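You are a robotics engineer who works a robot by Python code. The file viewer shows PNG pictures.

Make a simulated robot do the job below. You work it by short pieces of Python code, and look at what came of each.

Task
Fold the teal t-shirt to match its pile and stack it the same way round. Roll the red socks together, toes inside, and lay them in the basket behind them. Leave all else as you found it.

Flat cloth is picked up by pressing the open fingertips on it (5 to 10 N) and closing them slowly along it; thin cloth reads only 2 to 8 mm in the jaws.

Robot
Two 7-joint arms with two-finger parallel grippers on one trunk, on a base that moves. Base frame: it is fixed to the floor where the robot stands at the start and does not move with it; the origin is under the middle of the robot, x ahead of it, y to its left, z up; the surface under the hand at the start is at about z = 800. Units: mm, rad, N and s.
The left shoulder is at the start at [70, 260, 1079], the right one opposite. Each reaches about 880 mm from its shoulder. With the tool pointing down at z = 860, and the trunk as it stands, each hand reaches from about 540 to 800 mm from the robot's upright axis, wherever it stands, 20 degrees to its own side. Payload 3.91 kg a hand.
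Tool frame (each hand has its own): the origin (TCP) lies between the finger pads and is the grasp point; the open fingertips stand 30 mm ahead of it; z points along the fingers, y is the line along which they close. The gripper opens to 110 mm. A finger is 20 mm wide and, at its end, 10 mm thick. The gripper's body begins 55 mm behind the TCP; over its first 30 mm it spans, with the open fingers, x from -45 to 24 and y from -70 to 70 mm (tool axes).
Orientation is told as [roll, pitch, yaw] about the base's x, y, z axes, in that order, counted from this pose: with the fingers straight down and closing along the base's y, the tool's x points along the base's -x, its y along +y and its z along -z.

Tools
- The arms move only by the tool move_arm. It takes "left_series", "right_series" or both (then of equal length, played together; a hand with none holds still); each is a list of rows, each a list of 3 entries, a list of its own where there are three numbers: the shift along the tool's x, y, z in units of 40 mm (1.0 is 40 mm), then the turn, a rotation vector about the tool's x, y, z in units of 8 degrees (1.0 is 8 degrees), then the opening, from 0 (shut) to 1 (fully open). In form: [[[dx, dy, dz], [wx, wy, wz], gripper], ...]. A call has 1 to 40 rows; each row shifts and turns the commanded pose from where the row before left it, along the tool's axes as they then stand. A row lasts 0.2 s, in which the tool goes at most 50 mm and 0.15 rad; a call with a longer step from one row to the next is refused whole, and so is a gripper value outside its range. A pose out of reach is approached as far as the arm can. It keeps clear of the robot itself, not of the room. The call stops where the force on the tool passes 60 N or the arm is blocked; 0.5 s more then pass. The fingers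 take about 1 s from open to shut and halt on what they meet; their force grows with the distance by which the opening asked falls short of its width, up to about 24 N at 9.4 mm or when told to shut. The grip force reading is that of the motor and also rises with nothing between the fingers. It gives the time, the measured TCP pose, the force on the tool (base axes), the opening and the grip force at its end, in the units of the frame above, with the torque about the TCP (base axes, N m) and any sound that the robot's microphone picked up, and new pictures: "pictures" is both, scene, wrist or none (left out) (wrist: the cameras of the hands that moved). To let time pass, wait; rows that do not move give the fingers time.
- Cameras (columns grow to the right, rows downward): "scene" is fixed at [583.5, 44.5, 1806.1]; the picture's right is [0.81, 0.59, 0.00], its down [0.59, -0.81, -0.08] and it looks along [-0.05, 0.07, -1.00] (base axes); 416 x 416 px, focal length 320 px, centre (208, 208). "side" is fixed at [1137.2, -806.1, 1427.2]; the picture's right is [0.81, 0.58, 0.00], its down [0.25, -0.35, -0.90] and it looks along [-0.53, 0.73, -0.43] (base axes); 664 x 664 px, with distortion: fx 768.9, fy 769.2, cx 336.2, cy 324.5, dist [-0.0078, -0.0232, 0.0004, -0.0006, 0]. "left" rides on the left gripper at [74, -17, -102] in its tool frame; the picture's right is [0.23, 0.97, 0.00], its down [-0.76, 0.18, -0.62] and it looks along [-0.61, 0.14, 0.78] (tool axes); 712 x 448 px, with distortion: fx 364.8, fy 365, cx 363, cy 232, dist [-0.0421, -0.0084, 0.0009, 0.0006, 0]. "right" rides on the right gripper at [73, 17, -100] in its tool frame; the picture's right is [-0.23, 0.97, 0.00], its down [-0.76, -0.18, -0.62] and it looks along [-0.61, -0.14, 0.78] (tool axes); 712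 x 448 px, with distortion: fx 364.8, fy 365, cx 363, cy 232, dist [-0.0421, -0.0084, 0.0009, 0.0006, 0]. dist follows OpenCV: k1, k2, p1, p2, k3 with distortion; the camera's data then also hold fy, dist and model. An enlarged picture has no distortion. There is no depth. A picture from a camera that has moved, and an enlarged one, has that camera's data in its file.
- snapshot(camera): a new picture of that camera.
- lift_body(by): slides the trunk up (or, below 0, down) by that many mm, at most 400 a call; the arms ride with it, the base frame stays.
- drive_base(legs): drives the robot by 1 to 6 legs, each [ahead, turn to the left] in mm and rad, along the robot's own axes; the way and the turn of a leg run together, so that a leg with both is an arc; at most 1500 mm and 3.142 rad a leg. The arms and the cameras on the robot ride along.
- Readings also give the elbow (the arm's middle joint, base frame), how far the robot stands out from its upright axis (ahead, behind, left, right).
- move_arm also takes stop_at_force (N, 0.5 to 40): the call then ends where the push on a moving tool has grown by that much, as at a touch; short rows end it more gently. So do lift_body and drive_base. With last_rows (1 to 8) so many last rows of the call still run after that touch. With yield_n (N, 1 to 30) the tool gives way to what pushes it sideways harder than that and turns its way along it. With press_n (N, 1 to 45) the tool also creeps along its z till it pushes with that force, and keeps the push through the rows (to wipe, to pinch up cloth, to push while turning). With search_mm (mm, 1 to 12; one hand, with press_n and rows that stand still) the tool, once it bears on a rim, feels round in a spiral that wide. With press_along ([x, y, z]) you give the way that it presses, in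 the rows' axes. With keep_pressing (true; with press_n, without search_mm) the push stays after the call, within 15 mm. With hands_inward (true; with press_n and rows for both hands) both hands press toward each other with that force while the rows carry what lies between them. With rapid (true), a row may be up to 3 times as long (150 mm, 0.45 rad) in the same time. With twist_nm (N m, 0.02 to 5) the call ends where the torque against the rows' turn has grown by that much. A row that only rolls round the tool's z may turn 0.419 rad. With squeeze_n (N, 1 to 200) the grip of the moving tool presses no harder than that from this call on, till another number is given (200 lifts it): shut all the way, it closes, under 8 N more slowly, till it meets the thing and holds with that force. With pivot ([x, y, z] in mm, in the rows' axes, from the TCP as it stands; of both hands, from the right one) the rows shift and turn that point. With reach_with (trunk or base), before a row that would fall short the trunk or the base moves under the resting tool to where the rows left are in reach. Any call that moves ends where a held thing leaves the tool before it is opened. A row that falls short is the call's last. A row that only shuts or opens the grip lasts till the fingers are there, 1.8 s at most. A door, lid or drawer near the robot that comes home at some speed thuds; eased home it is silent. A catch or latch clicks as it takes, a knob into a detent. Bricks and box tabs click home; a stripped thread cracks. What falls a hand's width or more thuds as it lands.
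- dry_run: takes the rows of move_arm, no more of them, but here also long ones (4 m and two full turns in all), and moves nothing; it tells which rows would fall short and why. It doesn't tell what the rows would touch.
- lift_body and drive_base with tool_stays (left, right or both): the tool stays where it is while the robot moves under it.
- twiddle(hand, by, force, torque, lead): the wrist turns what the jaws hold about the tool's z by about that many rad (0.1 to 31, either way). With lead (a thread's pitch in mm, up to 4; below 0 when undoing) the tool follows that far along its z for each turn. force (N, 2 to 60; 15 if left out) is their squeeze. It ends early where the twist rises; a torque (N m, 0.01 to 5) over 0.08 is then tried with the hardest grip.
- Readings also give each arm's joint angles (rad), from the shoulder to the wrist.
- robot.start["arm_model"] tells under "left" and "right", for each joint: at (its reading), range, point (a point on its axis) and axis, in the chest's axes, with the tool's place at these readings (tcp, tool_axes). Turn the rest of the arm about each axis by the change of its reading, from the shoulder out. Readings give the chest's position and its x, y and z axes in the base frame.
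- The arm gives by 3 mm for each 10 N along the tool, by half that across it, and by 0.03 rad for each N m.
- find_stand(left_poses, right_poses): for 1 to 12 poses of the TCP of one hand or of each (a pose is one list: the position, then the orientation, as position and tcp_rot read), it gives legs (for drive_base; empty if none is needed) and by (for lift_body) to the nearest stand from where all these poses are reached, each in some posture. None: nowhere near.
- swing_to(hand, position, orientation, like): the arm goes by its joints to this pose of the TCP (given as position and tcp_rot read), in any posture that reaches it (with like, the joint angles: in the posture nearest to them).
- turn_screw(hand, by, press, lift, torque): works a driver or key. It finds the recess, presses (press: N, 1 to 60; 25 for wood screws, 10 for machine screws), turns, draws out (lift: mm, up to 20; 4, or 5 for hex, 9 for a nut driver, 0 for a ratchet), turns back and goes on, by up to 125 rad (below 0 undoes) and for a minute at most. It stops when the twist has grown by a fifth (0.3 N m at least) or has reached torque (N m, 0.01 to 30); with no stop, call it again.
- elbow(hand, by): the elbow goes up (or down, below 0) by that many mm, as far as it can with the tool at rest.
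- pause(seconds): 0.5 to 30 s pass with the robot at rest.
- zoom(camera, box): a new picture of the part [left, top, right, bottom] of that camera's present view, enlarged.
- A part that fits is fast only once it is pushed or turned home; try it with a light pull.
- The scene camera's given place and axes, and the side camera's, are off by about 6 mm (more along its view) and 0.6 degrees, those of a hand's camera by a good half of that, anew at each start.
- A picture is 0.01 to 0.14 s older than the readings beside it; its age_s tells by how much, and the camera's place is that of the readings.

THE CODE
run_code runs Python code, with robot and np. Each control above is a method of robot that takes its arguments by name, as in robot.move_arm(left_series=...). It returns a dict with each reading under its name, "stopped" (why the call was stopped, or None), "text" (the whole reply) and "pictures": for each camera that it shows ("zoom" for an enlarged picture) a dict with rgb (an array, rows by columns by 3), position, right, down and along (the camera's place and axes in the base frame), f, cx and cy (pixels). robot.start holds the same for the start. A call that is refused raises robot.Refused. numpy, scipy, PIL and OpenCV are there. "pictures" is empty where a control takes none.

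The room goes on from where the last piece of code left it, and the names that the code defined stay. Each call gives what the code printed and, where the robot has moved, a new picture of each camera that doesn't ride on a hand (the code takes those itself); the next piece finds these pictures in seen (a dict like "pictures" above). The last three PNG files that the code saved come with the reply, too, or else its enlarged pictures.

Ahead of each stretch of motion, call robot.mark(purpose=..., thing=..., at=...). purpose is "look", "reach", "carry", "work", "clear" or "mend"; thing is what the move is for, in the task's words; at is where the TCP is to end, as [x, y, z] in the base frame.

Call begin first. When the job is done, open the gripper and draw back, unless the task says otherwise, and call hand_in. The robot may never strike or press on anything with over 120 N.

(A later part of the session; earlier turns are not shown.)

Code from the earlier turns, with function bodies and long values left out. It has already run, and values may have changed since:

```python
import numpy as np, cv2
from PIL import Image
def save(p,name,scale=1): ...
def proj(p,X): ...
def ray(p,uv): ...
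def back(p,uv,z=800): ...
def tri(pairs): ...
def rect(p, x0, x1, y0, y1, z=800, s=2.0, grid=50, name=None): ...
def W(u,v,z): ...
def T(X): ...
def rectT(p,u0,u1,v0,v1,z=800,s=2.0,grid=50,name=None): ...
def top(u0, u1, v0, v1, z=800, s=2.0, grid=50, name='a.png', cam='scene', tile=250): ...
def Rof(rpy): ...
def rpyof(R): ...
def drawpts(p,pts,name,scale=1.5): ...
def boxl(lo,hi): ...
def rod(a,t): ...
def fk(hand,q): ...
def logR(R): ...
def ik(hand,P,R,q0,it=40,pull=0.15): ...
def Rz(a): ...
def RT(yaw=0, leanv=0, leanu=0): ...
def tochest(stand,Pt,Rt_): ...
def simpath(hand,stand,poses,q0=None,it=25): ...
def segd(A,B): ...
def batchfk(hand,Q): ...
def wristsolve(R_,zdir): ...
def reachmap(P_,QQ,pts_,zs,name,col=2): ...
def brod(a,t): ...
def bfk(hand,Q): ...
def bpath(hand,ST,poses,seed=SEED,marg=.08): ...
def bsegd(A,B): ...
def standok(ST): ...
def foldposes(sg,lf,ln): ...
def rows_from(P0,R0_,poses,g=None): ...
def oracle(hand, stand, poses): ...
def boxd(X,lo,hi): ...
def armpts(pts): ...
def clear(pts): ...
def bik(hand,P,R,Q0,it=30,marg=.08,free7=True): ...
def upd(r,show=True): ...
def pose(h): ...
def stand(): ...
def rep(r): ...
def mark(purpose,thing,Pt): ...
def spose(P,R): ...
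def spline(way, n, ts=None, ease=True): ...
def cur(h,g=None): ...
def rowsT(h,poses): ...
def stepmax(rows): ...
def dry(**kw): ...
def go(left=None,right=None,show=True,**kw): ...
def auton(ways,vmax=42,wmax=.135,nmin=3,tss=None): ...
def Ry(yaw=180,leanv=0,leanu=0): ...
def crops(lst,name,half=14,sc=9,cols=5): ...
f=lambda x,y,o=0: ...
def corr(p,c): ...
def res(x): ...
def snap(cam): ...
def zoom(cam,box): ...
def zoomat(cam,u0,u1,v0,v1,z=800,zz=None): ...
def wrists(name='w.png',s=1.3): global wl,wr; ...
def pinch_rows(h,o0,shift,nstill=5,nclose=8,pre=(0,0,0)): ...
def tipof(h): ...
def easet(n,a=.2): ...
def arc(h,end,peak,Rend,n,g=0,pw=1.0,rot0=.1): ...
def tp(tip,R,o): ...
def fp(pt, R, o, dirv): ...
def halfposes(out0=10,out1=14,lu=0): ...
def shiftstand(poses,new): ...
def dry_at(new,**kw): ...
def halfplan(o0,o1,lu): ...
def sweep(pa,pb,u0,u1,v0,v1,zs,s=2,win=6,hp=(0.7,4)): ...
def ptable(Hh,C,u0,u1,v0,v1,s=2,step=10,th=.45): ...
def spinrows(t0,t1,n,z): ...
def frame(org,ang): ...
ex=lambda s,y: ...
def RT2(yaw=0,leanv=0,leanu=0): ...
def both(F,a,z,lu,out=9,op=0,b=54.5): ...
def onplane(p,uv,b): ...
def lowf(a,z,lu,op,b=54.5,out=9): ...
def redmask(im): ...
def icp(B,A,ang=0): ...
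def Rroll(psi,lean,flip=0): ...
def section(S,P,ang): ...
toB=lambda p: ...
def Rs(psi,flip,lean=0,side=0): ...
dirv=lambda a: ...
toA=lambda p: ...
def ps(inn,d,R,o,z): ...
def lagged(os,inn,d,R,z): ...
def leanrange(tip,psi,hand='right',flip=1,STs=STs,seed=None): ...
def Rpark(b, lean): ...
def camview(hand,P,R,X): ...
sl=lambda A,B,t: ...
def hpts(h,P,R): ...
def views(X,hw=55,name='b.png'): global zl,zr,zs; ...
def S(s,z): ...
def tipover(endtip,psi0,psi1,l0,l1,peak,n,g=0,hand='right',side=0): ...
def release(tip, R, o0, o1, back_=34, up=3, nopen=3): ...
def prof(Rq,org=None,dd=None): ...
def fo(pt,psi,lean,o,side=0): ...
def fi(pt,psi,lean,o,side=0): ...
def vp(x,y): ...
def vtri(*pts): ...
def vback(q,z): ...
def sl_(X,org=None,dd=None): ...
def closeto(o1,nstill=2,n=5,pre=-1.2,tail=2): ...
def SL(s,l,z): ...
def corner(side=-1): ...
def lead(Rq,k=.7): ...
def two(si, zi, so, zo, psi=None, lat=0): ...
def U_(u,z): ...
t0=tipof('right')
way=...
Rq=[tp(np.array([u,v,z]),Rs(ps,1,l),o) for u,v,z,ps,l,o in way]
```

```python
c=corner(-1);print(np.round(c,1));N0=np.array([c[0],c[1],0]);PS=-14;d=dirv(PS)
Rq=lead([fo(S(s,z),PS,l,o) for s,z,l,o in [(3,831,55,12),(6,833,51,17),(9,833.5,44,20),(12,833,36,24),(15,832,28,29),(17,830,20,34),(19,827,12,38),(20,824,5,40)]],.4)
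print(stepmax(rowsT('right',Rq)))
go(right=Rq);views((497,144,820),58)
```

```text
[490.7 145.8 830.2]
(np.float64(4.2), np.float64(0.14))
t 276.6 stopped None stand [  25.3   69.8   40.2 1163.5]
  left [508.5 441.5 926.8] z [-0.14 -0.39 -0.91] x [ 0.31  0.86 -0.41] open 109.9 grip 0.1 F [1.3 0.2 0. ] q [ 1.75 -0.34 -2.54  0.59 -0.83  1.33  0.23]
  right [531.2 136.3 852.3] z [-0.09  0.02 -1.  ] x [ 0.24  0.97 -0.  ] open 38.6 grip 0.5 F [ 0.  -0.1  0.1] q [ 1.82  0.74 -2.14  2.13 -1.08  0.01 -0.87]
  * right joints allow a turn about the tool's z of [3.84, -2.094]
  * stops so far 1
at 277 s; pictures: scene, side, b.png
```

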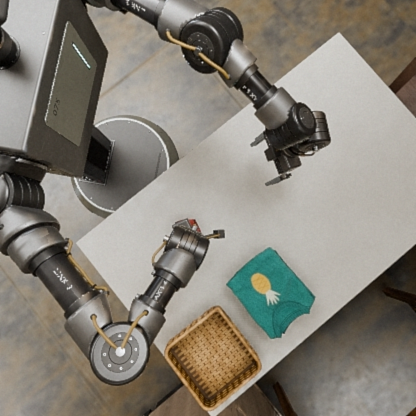

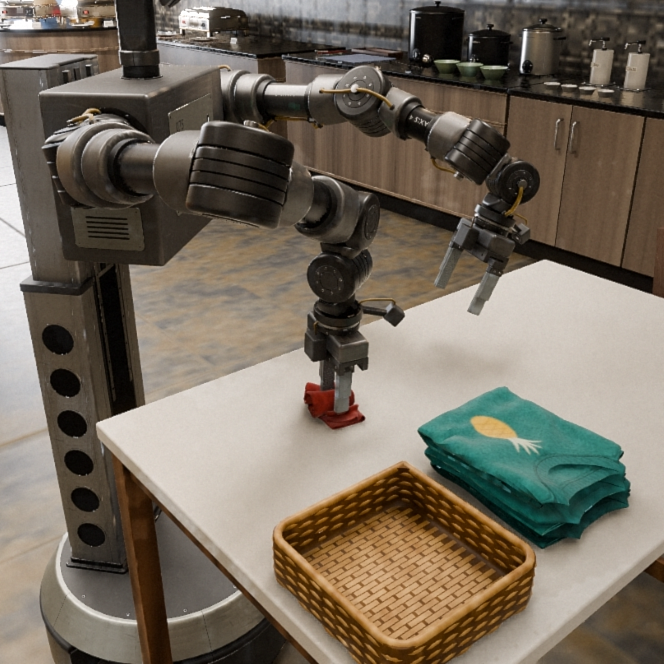

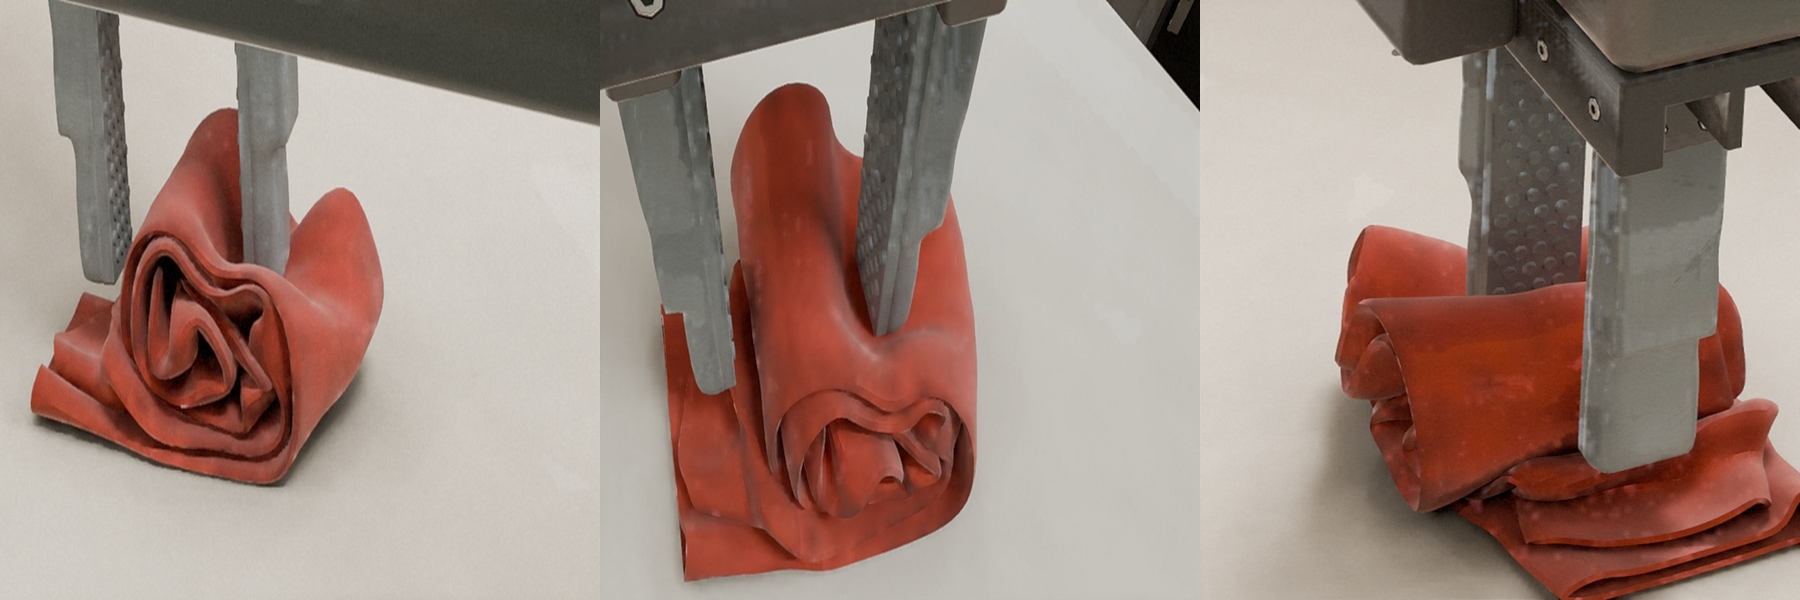

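```python
Rq=[fo(S(s,z),PS,l,o) for s,z,l,o in [(19,832,3,40),(16,844,0,41),(7,854,-3,42),(-9,859,-6,43),(-24,858,-8,44),(-32,856,-9,45)]]
mark('reach','red socks: the heel fold of the roll',Rq[-1][0])
go(right=Rq);views((497,144,820),62)
wr=snap('right');b=rectT(wr,430,590,70,210,820,4,10)
p=zoomat('side',420,600,60,220,800,845);a=rectT(p,430,590,70,210,815,4,10);save(np.hstack([a,b]),'a.png')
```

```text
t 278.4 stopped None stand [  25.3   69.8   40.2 1163.4]
  left [509.1 440.6 926.9] z [-0.14 -0.39 -0.91] x [ 0.31  0.86 -0.41] open 109.9 grip 0.0 F [ 1.4  0.2 -0.1] q [ 1.75 -0.34 -2.54  0.59 -0.83  1.33  0.23]
  right [476.9 148.5 888.6] z [ 0.15 -0.04 -0.99] x [0.25 0.97 0.  ] open 44.6 grip 0.0 F [0.5 0.1 0. ] q [ 1.91  0.44 -2.13  2.39 -1.22 -0.13 -0.34]
  * right joints allow a turn about the tool's z of [3.316, -2.618]
  * stops so far 1
at 278 s; pictures: scene, side, b.png, a.png
```

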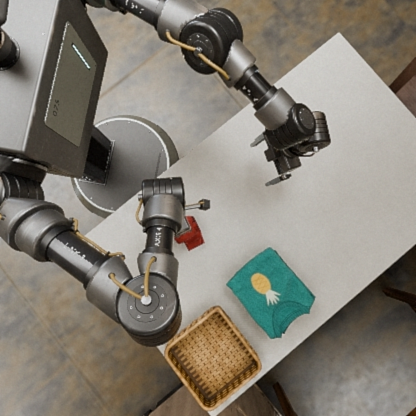

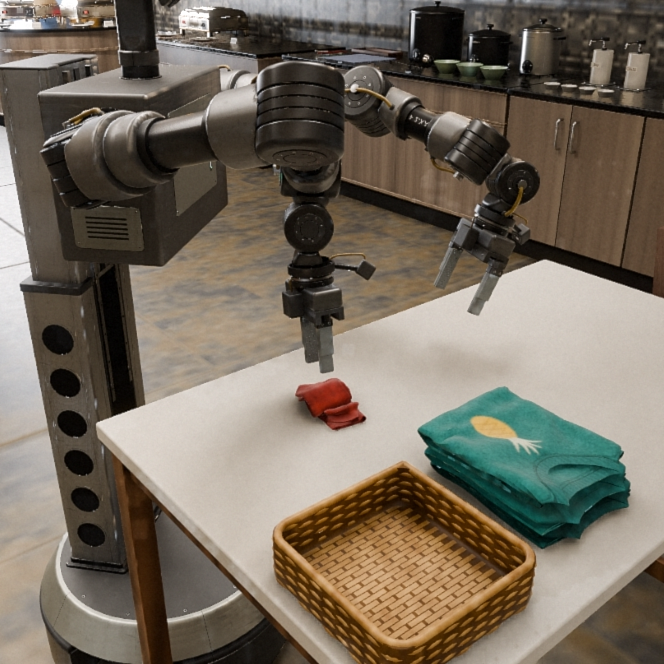

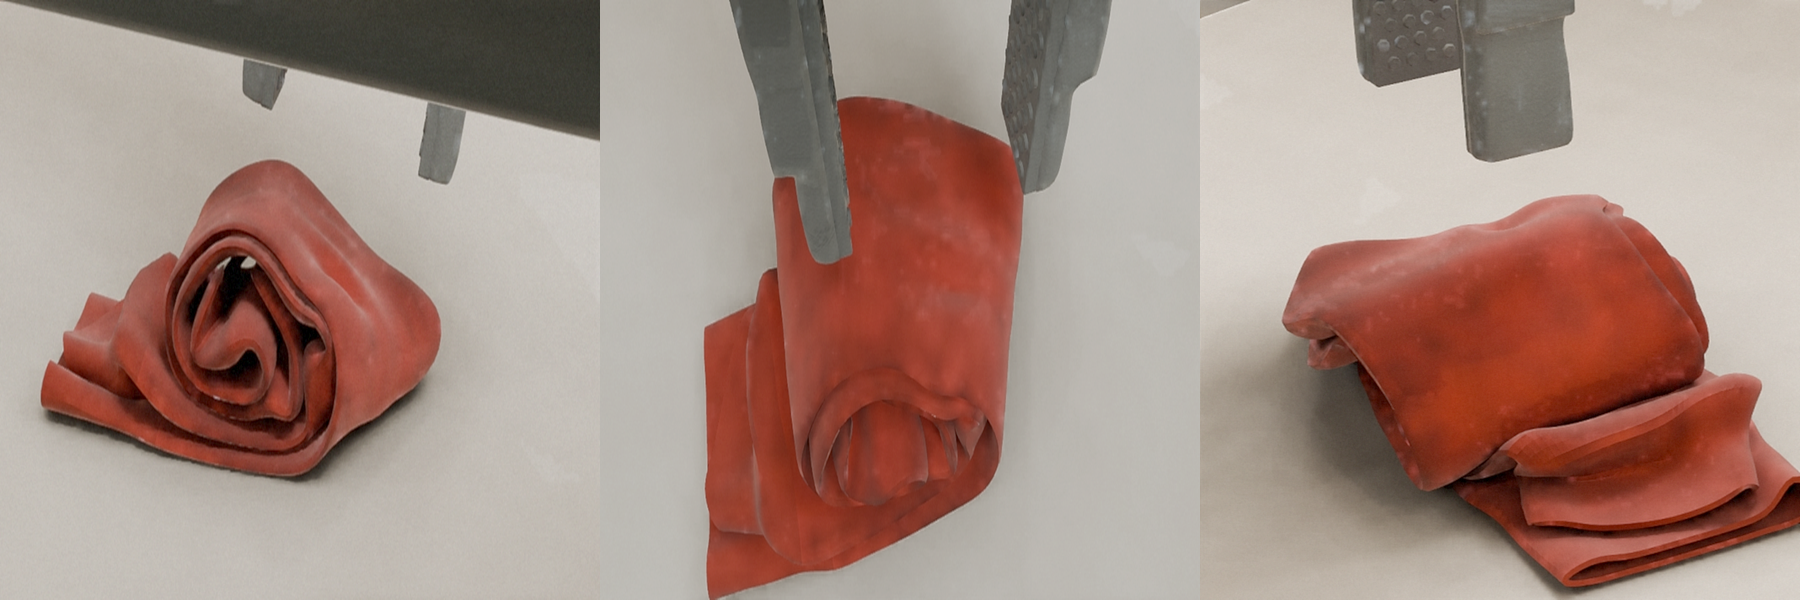

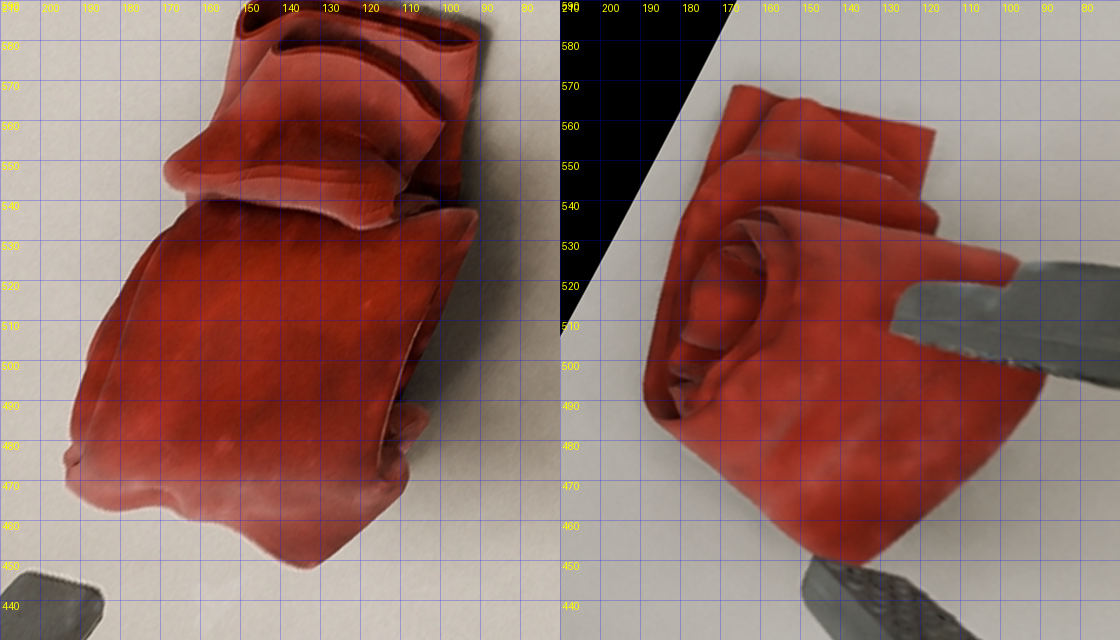

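```python
N0=np.array([481.5,144.5,0.]);PS=-24;d=dirv(PS)
print(sl_(corner(-1)),sl_(corner(1)))
Rq=[two(*x) for x in [(10,856,-33,848),(3,846,-38,836),(-1,835,-41,824),(-1,825,-40,813),(0,818,-37,806.5),(0,815.5,-33,805.5),(0,815,-27,806),(0,815,-21,808),(0,815,-15,810.5),(0,815,-9,812.8)]]
Rq=lead(Rq,.5);Rq+=[(Rq[-1][0],Rq[-1][1],0)]*2;print(stepmax(rowsT('right',Rq)))
if 'every row' in dry(right=Rq)['text']:
    go(right=Rq);views((500,143,820),62)
```

```text
[-22.8  -1.  855.4] [ 20.6   6.3 862.5]
(np.float64(13.7), np.float64(0.169))
dry: every row is in reach
Traceback (most recent call last):
  File "code145", line 6, in <module>
    go(right=Rq);views((500,143,820),62)
    ~~^^^^^^^^^^
  File "code17", line 27, in go
    r=robot.move_arm(**a,**kw)
Refused: row 1 steps farther than a row can; nothing moved
at 278 s; pictures: scene, side
```

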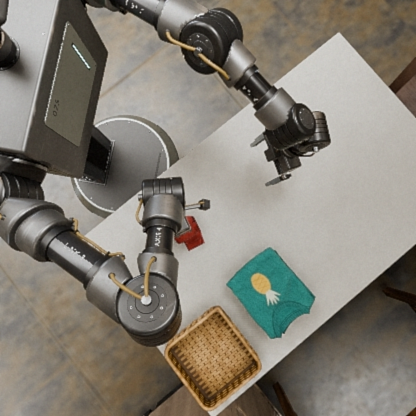

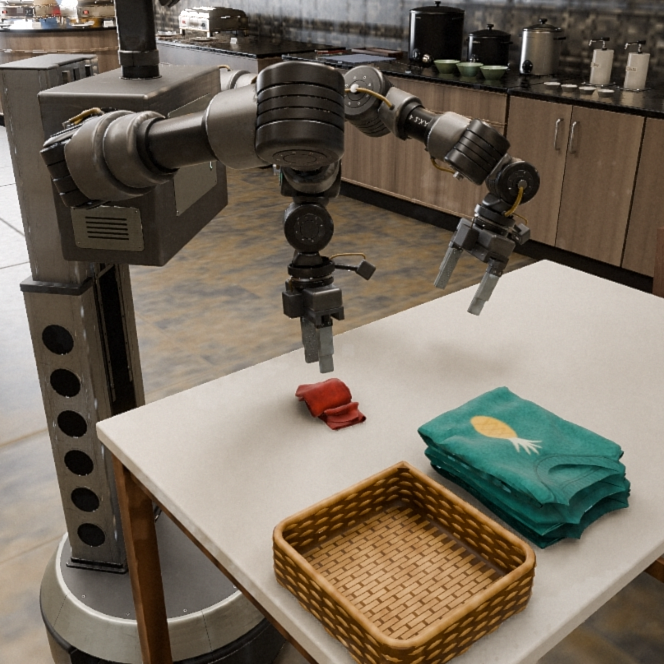

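```python
Rq=[two(10,856,-33,848,psi=-19,lat=3)]+[two(*x) for x in [(3,846,-38,836),(-1,835,-41,824),(-1,825,-40,813),(0,818,-37,806.5),(0,815.5,-33,805.5),(0,815,-27,806),(0,815,-21,808),(0,815,-15,810.5),(0,815,-9,812.8)]]
Rq=lead(Rq,.5);Rq+=[(Rq[-1][0],Rq[-1][1],0)]*2;print(stepmax(rowsT('right',Rq)))
if 'every row' in dry(right=Rq)['text']:
    go(right=Rq);views((500,143,820),62)
```

```text
(np.float64(13.7), np.float64(0.103))
dry: every row is in reach
t 281.5 stopped None stand [  25.3   69.8   40.2 1162.5]
  left [508.8 441.1 926.8] z [-0.14 -0.39 -0.91] x [ 0.31  0.86 -0.41] open 109.9 grip 0.0 F [ 1.4  0.  -0.5] q [ 1.75 -0.34 -2.54  0.6  -0.84  1.33  0.23]
  right [470.9 149.5 843.6] z [ 0.21 -0.09 -0.97] x [ 0.4   0.92 -0.  ] open 4.0 grip 23.7 F [0.5 0.2 0.2] q [ 1.82  0.31 -2.23  2.34 -1.22 -0.23 -0.1 ]
  * right joints allow a turn about the tool's z of [2.967, -2.793]
  * stops so far 1
at 282 s; pictures: scene, side, b.png
```

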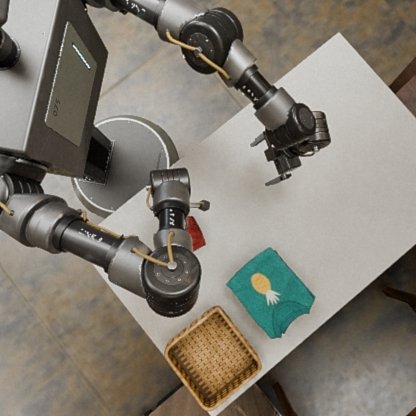

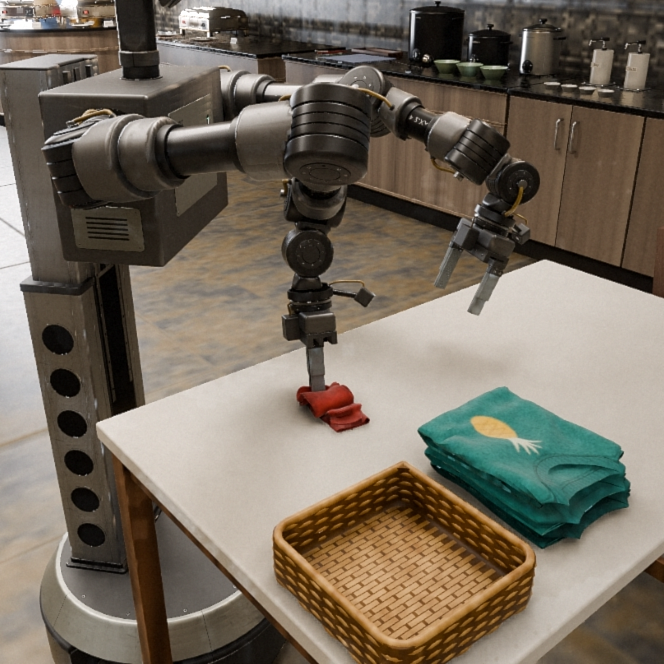

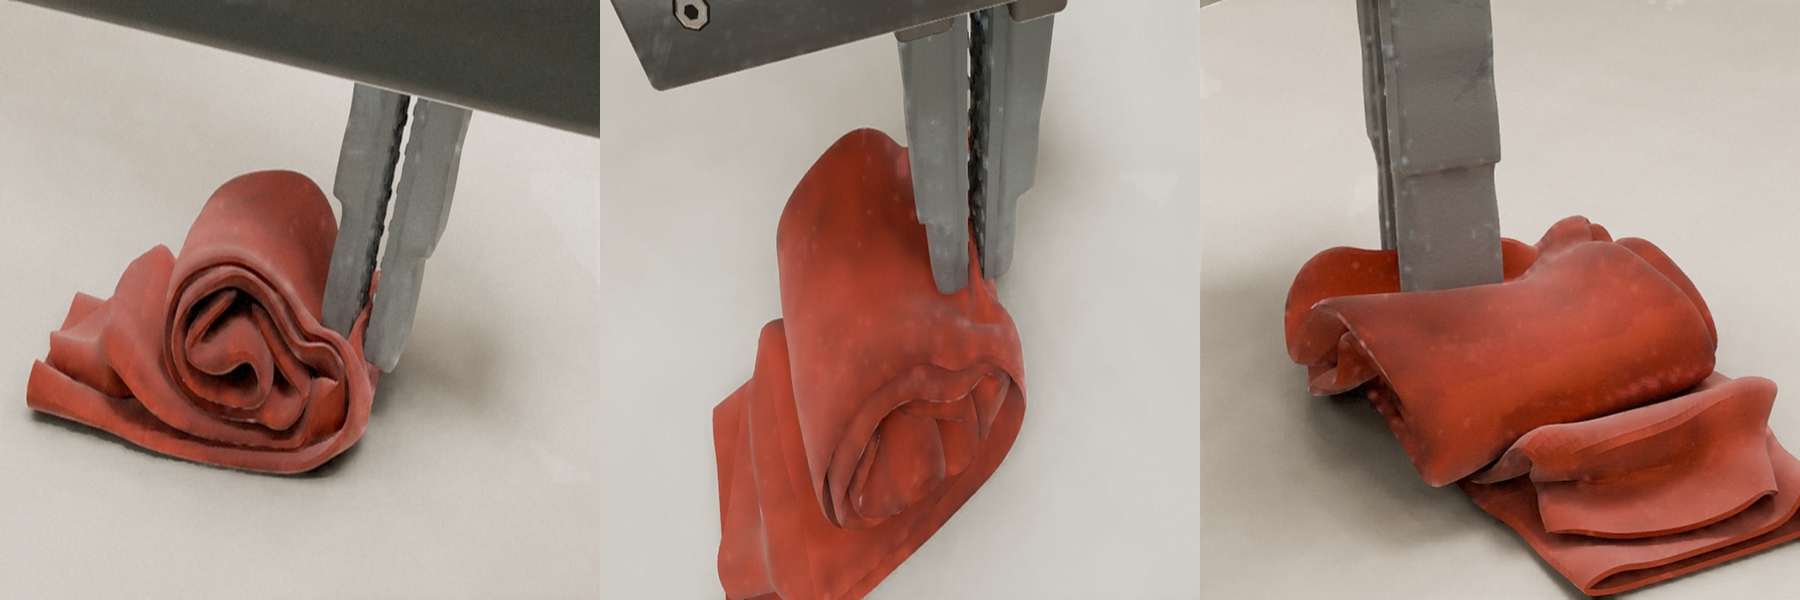

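```python
t0=tipof('right');N0=np.array([t0[0],t0[1],0]);PS=-13;d=dirv(PS);print(np.round(t0,1))
way=[(-5,817,-23,-11),(-18,822,-22,-8),(-35,828,-20,-5),(-50,835,-18,-1),(-58,843,-16,4),(-57,850,-15,10),(-49,856,-14,16),(-37,859,-12,22),(-24,859,-11,28)]
Rq=[tp(S(s,z),Rs(ps,1,l),0) for s,z,ps,l in way];print(stepmax(rowsT('right',Rq)))
mark('work','red socks: turn the roll onto the cuffs',S(75,834))
if 'every row' in dry(right=Rq)['text']:
    go(right=Rq);views((470,150,826),62)
```

```text
[477.3 146.7 814.4]
(np.float64(16.7), np.float64(0.11))
dry: every row is in reach
t 283.9 stopped None stand [  25.3   69.8   40.2 1163.1]
  left [508.5 441.4 926.9] z [-0.14 -0.39 -0.91] x [ 0.31  0.86 -0.41] open 109.9 grip 0.0 F [ 1.4  0.3 -0.3] q [ 1.75 -0.34 -2.54  0.59 -0.84  1.33  0.23]
  right [467.3 149.6 885. ] z [-0.46  0.09 -0.88] x [ 0.19  0.98 -0.  ] open 3.6 grip 24.3 F [ 0.2 -0.1 -0.2] q [ 1.81  0.81 -2.1   2.13 -0.91  0.36 -0.93]
  * right joints allow a turn about the tool's z of [3.84, -2.094]
  * stops so far 1
at 284 s; pictures: scene, side, b.png
```

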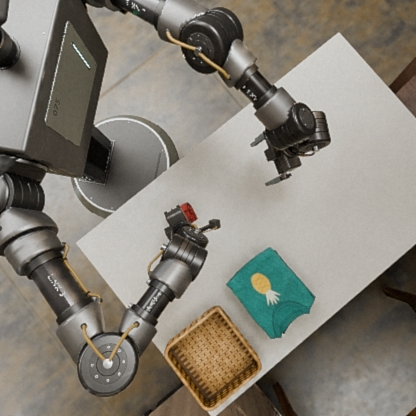

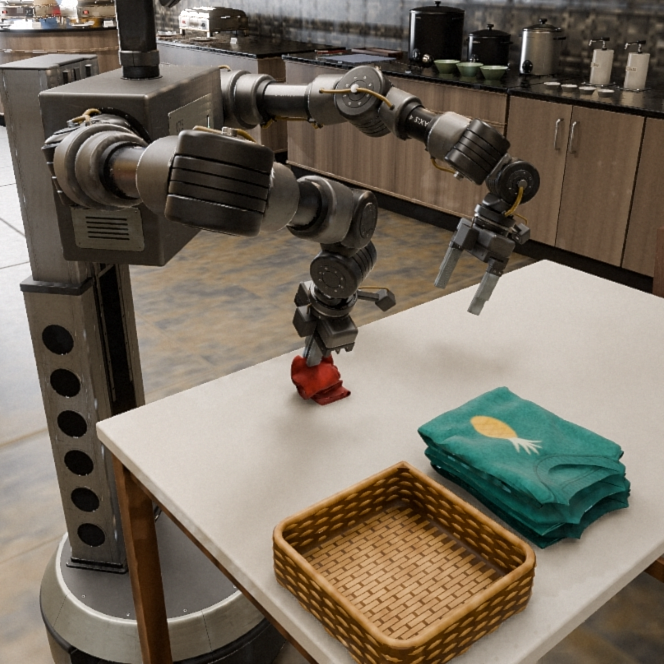

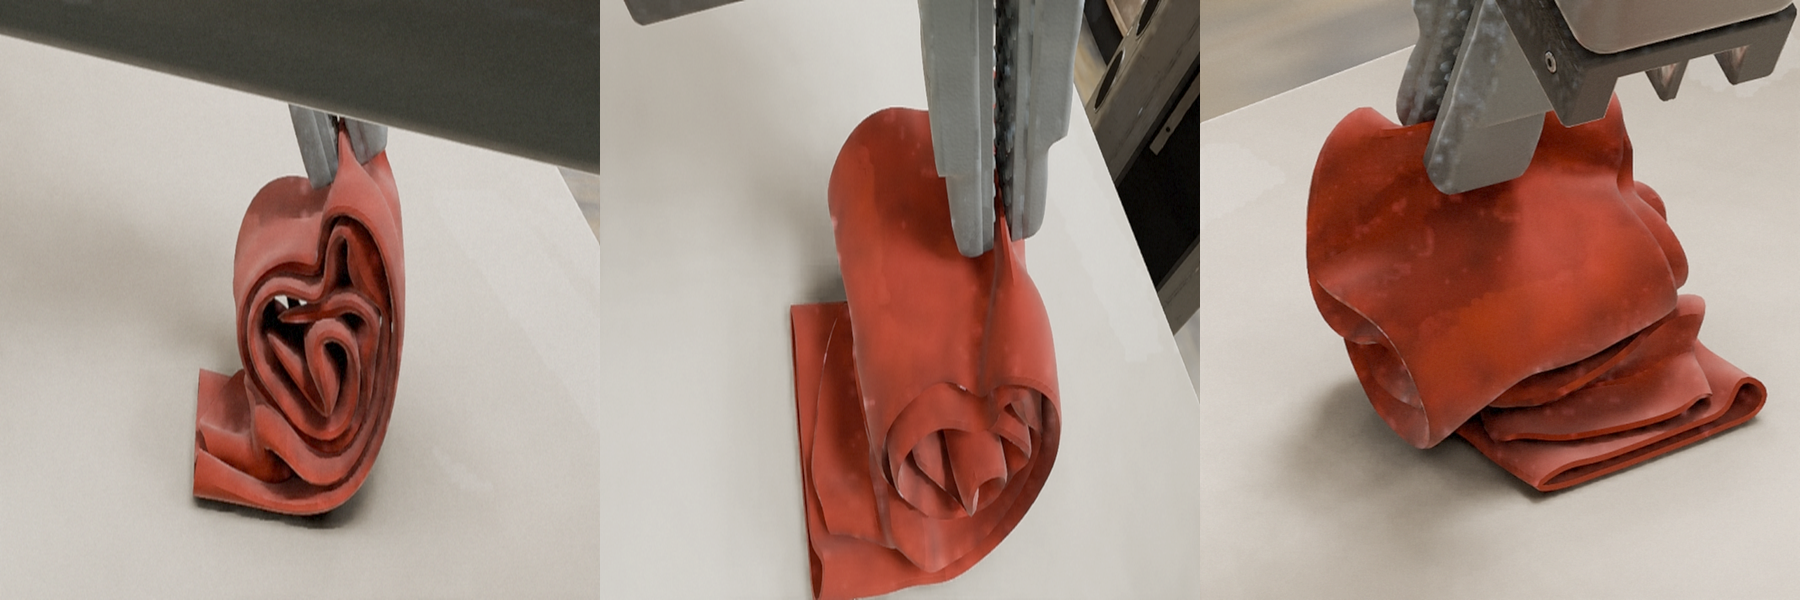

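```python
way=[(-14,857.5,-10,33),(-1,853,-9,38),(12,847,-8,43),(25,839,-7,48),(37,830.5,-6,52),(47,823,-5,54),(54,818.5,-5,55),(57,817,-5,55)]
Rq=[tp(S(s,z),Rs(ps,1,l),0) for s,z,ps,l in way];print(stepmax(rowsT('right',Rq)))
if 'every row' in dry(right=Rq)['text']:
    go(right=Rq);views((510,140,818),62)
```

```text
(np.float64(17.8), np.float64(0.093))
dry: every row is in reach
t 285.9 stopped None stand [  25.2   69.8   40.2 1163.3]
  left [508.9 440.9 926.9] z [-0.14 -0.39 -0.91] x [ 0.31  0.86 -0.41] open 109.9 grip 0.1 F [ 1.6  0.4 -0.2] q [ 1.75 -0.34 -2.54  0.59 -0.83  1.33  0.23]
  right [557.5 131.4 834.2] z [-0.82  0.07 -0.57] x [0.09 1.   0.  ] open 3.6 grip 24.0 F [-0.1 -0.3  0.3] q [ 1.62  0.68 -2.29  1.39 -0.96  1.11 -1.66]
  * right joints allow a turn about the tool's z of [4.887, -1.571]
  * stops so far 1
at 286 s; pictures: scene, side, b.png
```

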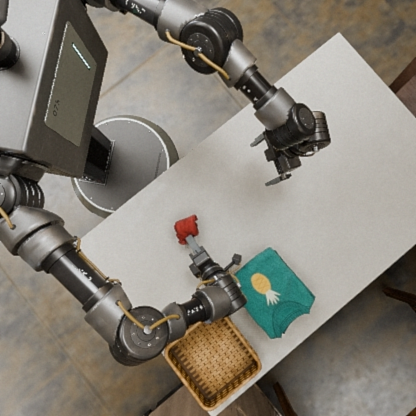

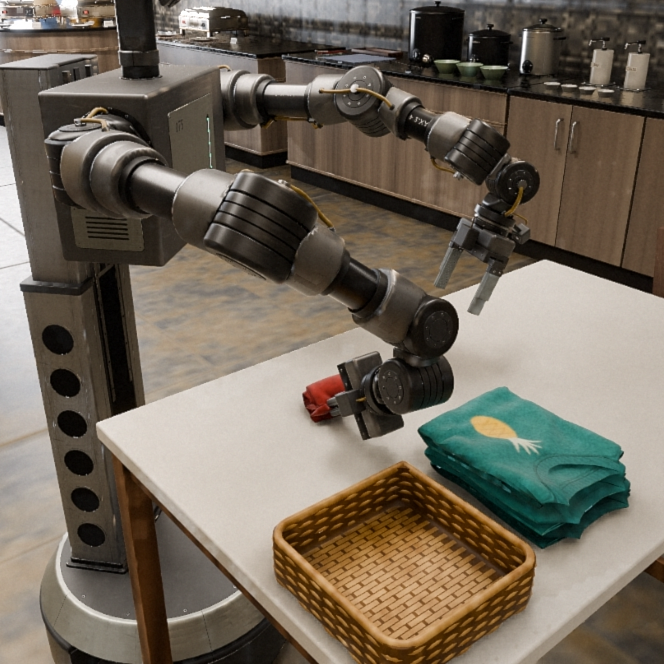

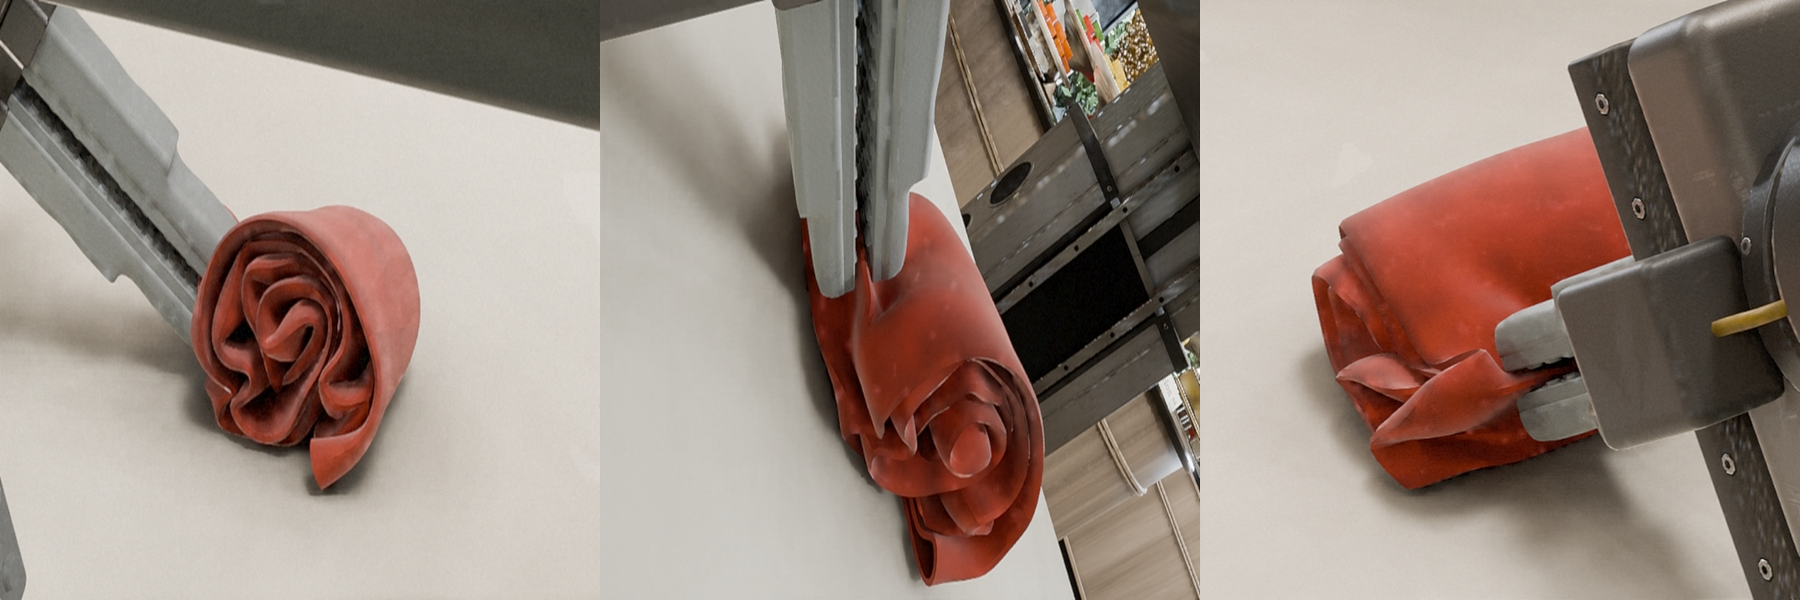

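```python
print(pose('right')); print(tipof('right')); print(stand())
```

```text
(array([557.47858447, 131.36848124, 834.2       ]), array([[ 0.08674841,  0.57135796, -0.81610342],
       [ 0.99623025, -0.04975195,  0.07106356],
       [ 0.        , -0.81919157, -0.57351999]]))
[532.9954818  133.50038814 816.99440042]
(np.float64(25.17082472625912), np.float64(69.76159102686766), np.float64(40.241467016991706), 1163.3)
at 286 s; pictures: none, as the robot has not moved
```

```python
SC={}
views([510,138,825],70,'b.png')
top(400,1050,-200,350,z=810,s=1.5,name='a.png')
p=snap('side');Image.fromarray(p['rgb']).resize((1100,1100),Image.LANCZOS).save('c.png')
```

```text
at 286 s; pictures: b.png, a.png, c.png
```

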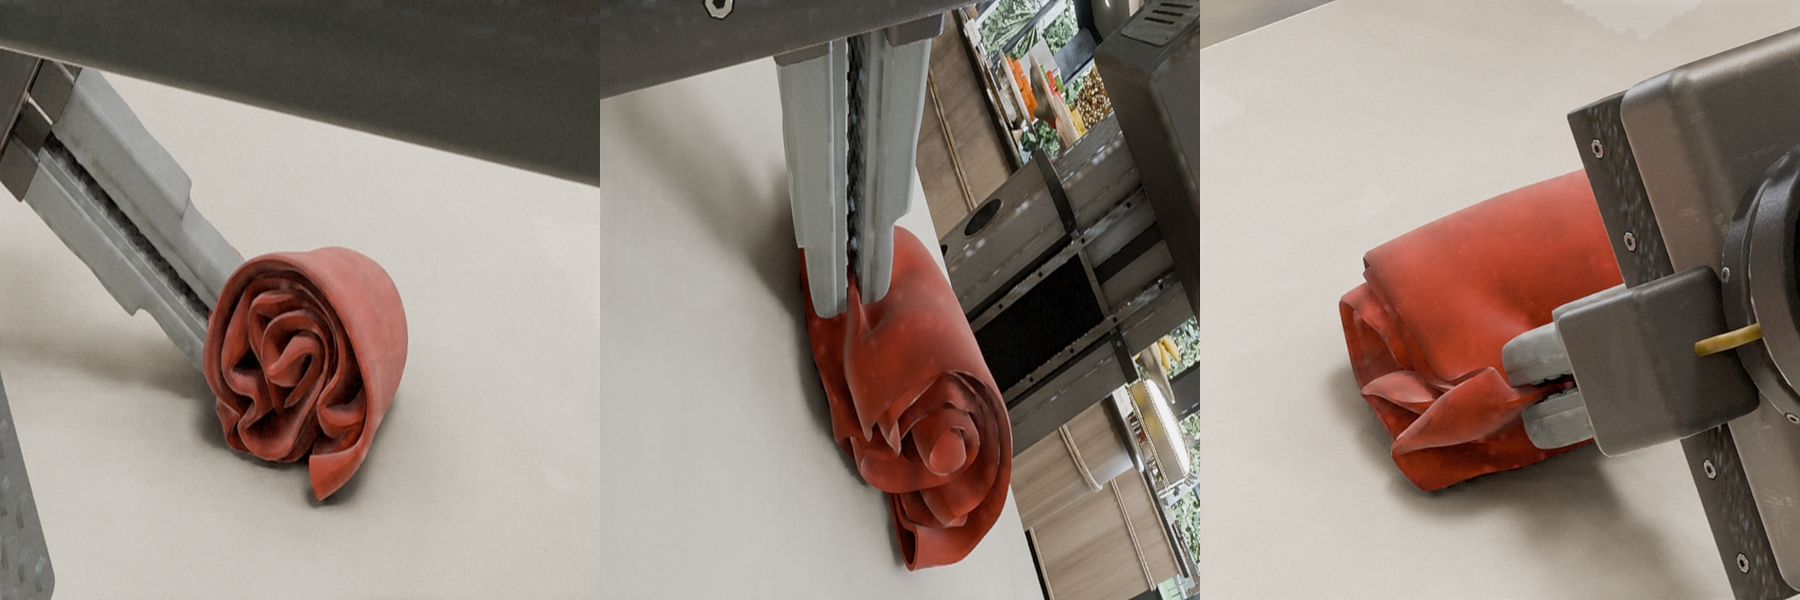

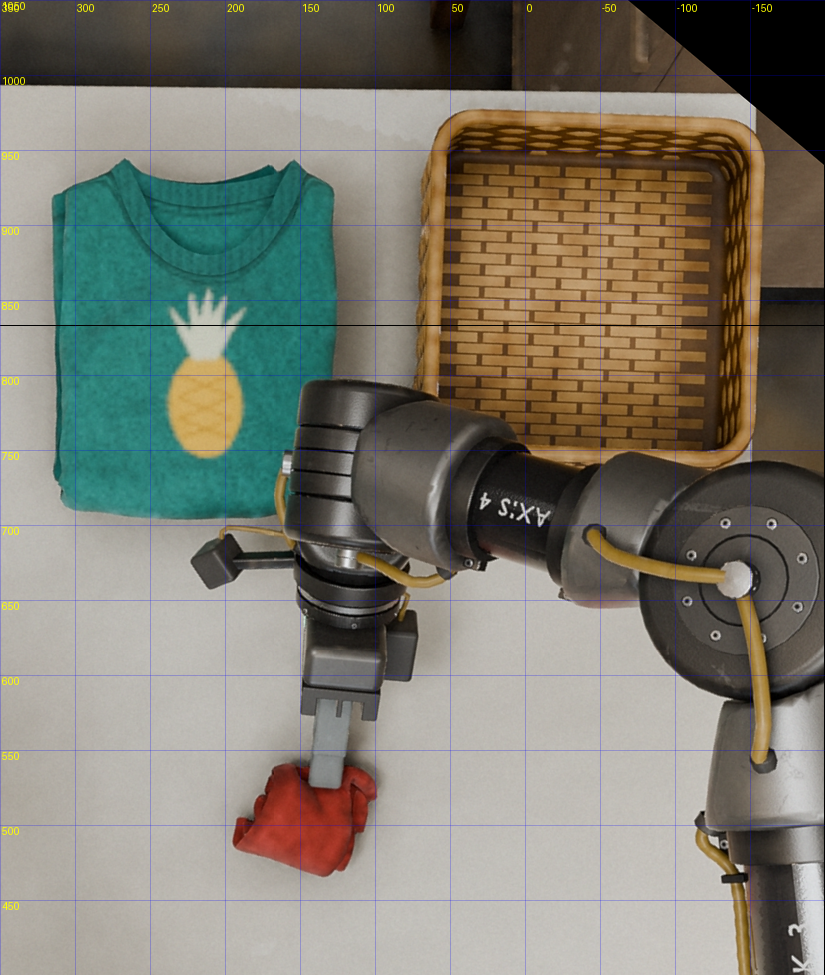

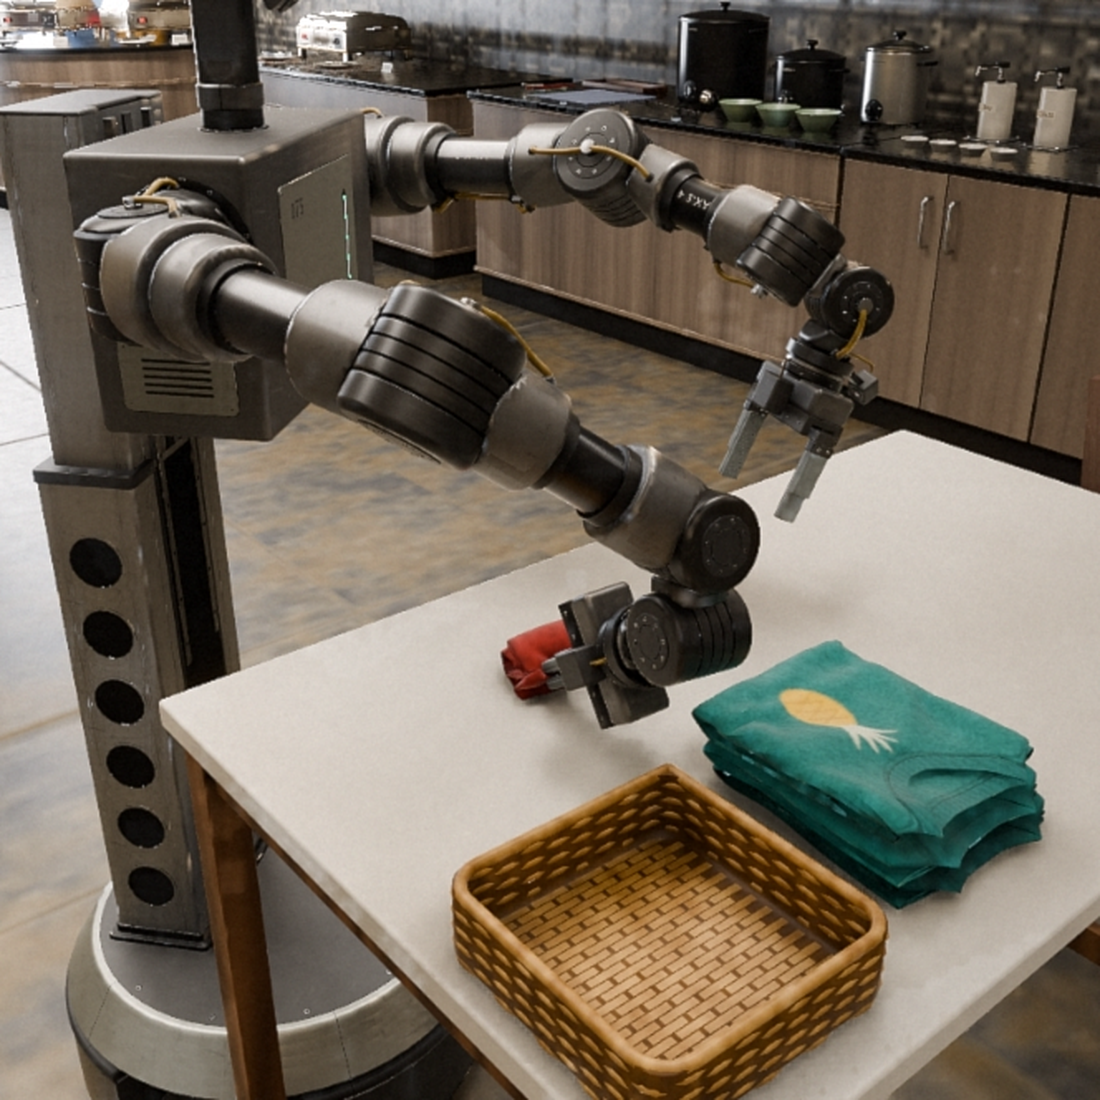

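```python
P,R=pose('right');t0=tipof('right');z=R[:,2]
Rq=[tp(t0,R,8),tp(t0,R,13),tp(t0,R,13),tp(t0,R,13)]
for s,o in [(2,13),(5,14),(9,15),(13,17),(17,19),(20,20),(22,21)]:
    Rq.append(tp(t0-z*s+np.array([0,0,-0.12*s]),R,o))
print(stepmax(rowsT('right',Rq)))
r=dry(right=Rq)
if 'every row' in r['text']:
    mark('clear','red socks',Rq[-1][0])
    r=go(right=Rq)
    SC={}
    views([510,138,825],70,'b.png')
    top(430,630,50,250,z=830,s=3.5,name='a.png')
```

```text
(np.float64(3.7), np.float64(0.0))
dry: every row is in reach
t 289.2 stopped None stand [  25.3   69.8   40.2 1163.3]
  left [508.9 440.9 926.8] z [-0.14 -0.39 -0.91] x [ 0.31  0.86 -0.41] open 109.9 grip 0.1 F [1.6 0.4 0.1] q [ 1.75 -0.34 -2.54  0.59 -0.83  1.33  0.23]
  right [575.9 130.2 844.4] z [-0.81  0.07 -0.58] x [0.09 1.   0.  ] open 20.1 grip 0.0 F [-0.  -0.2  0. ] q [ 1.66  0.65 -2.36  1.32 -0.98  1.19 -1.71]
  * right joints allow a turn about the tool's z of [5.061, -1.396]
  * stops so far 1
at 289 s; pictures: scene, side, b.png, a.png
```

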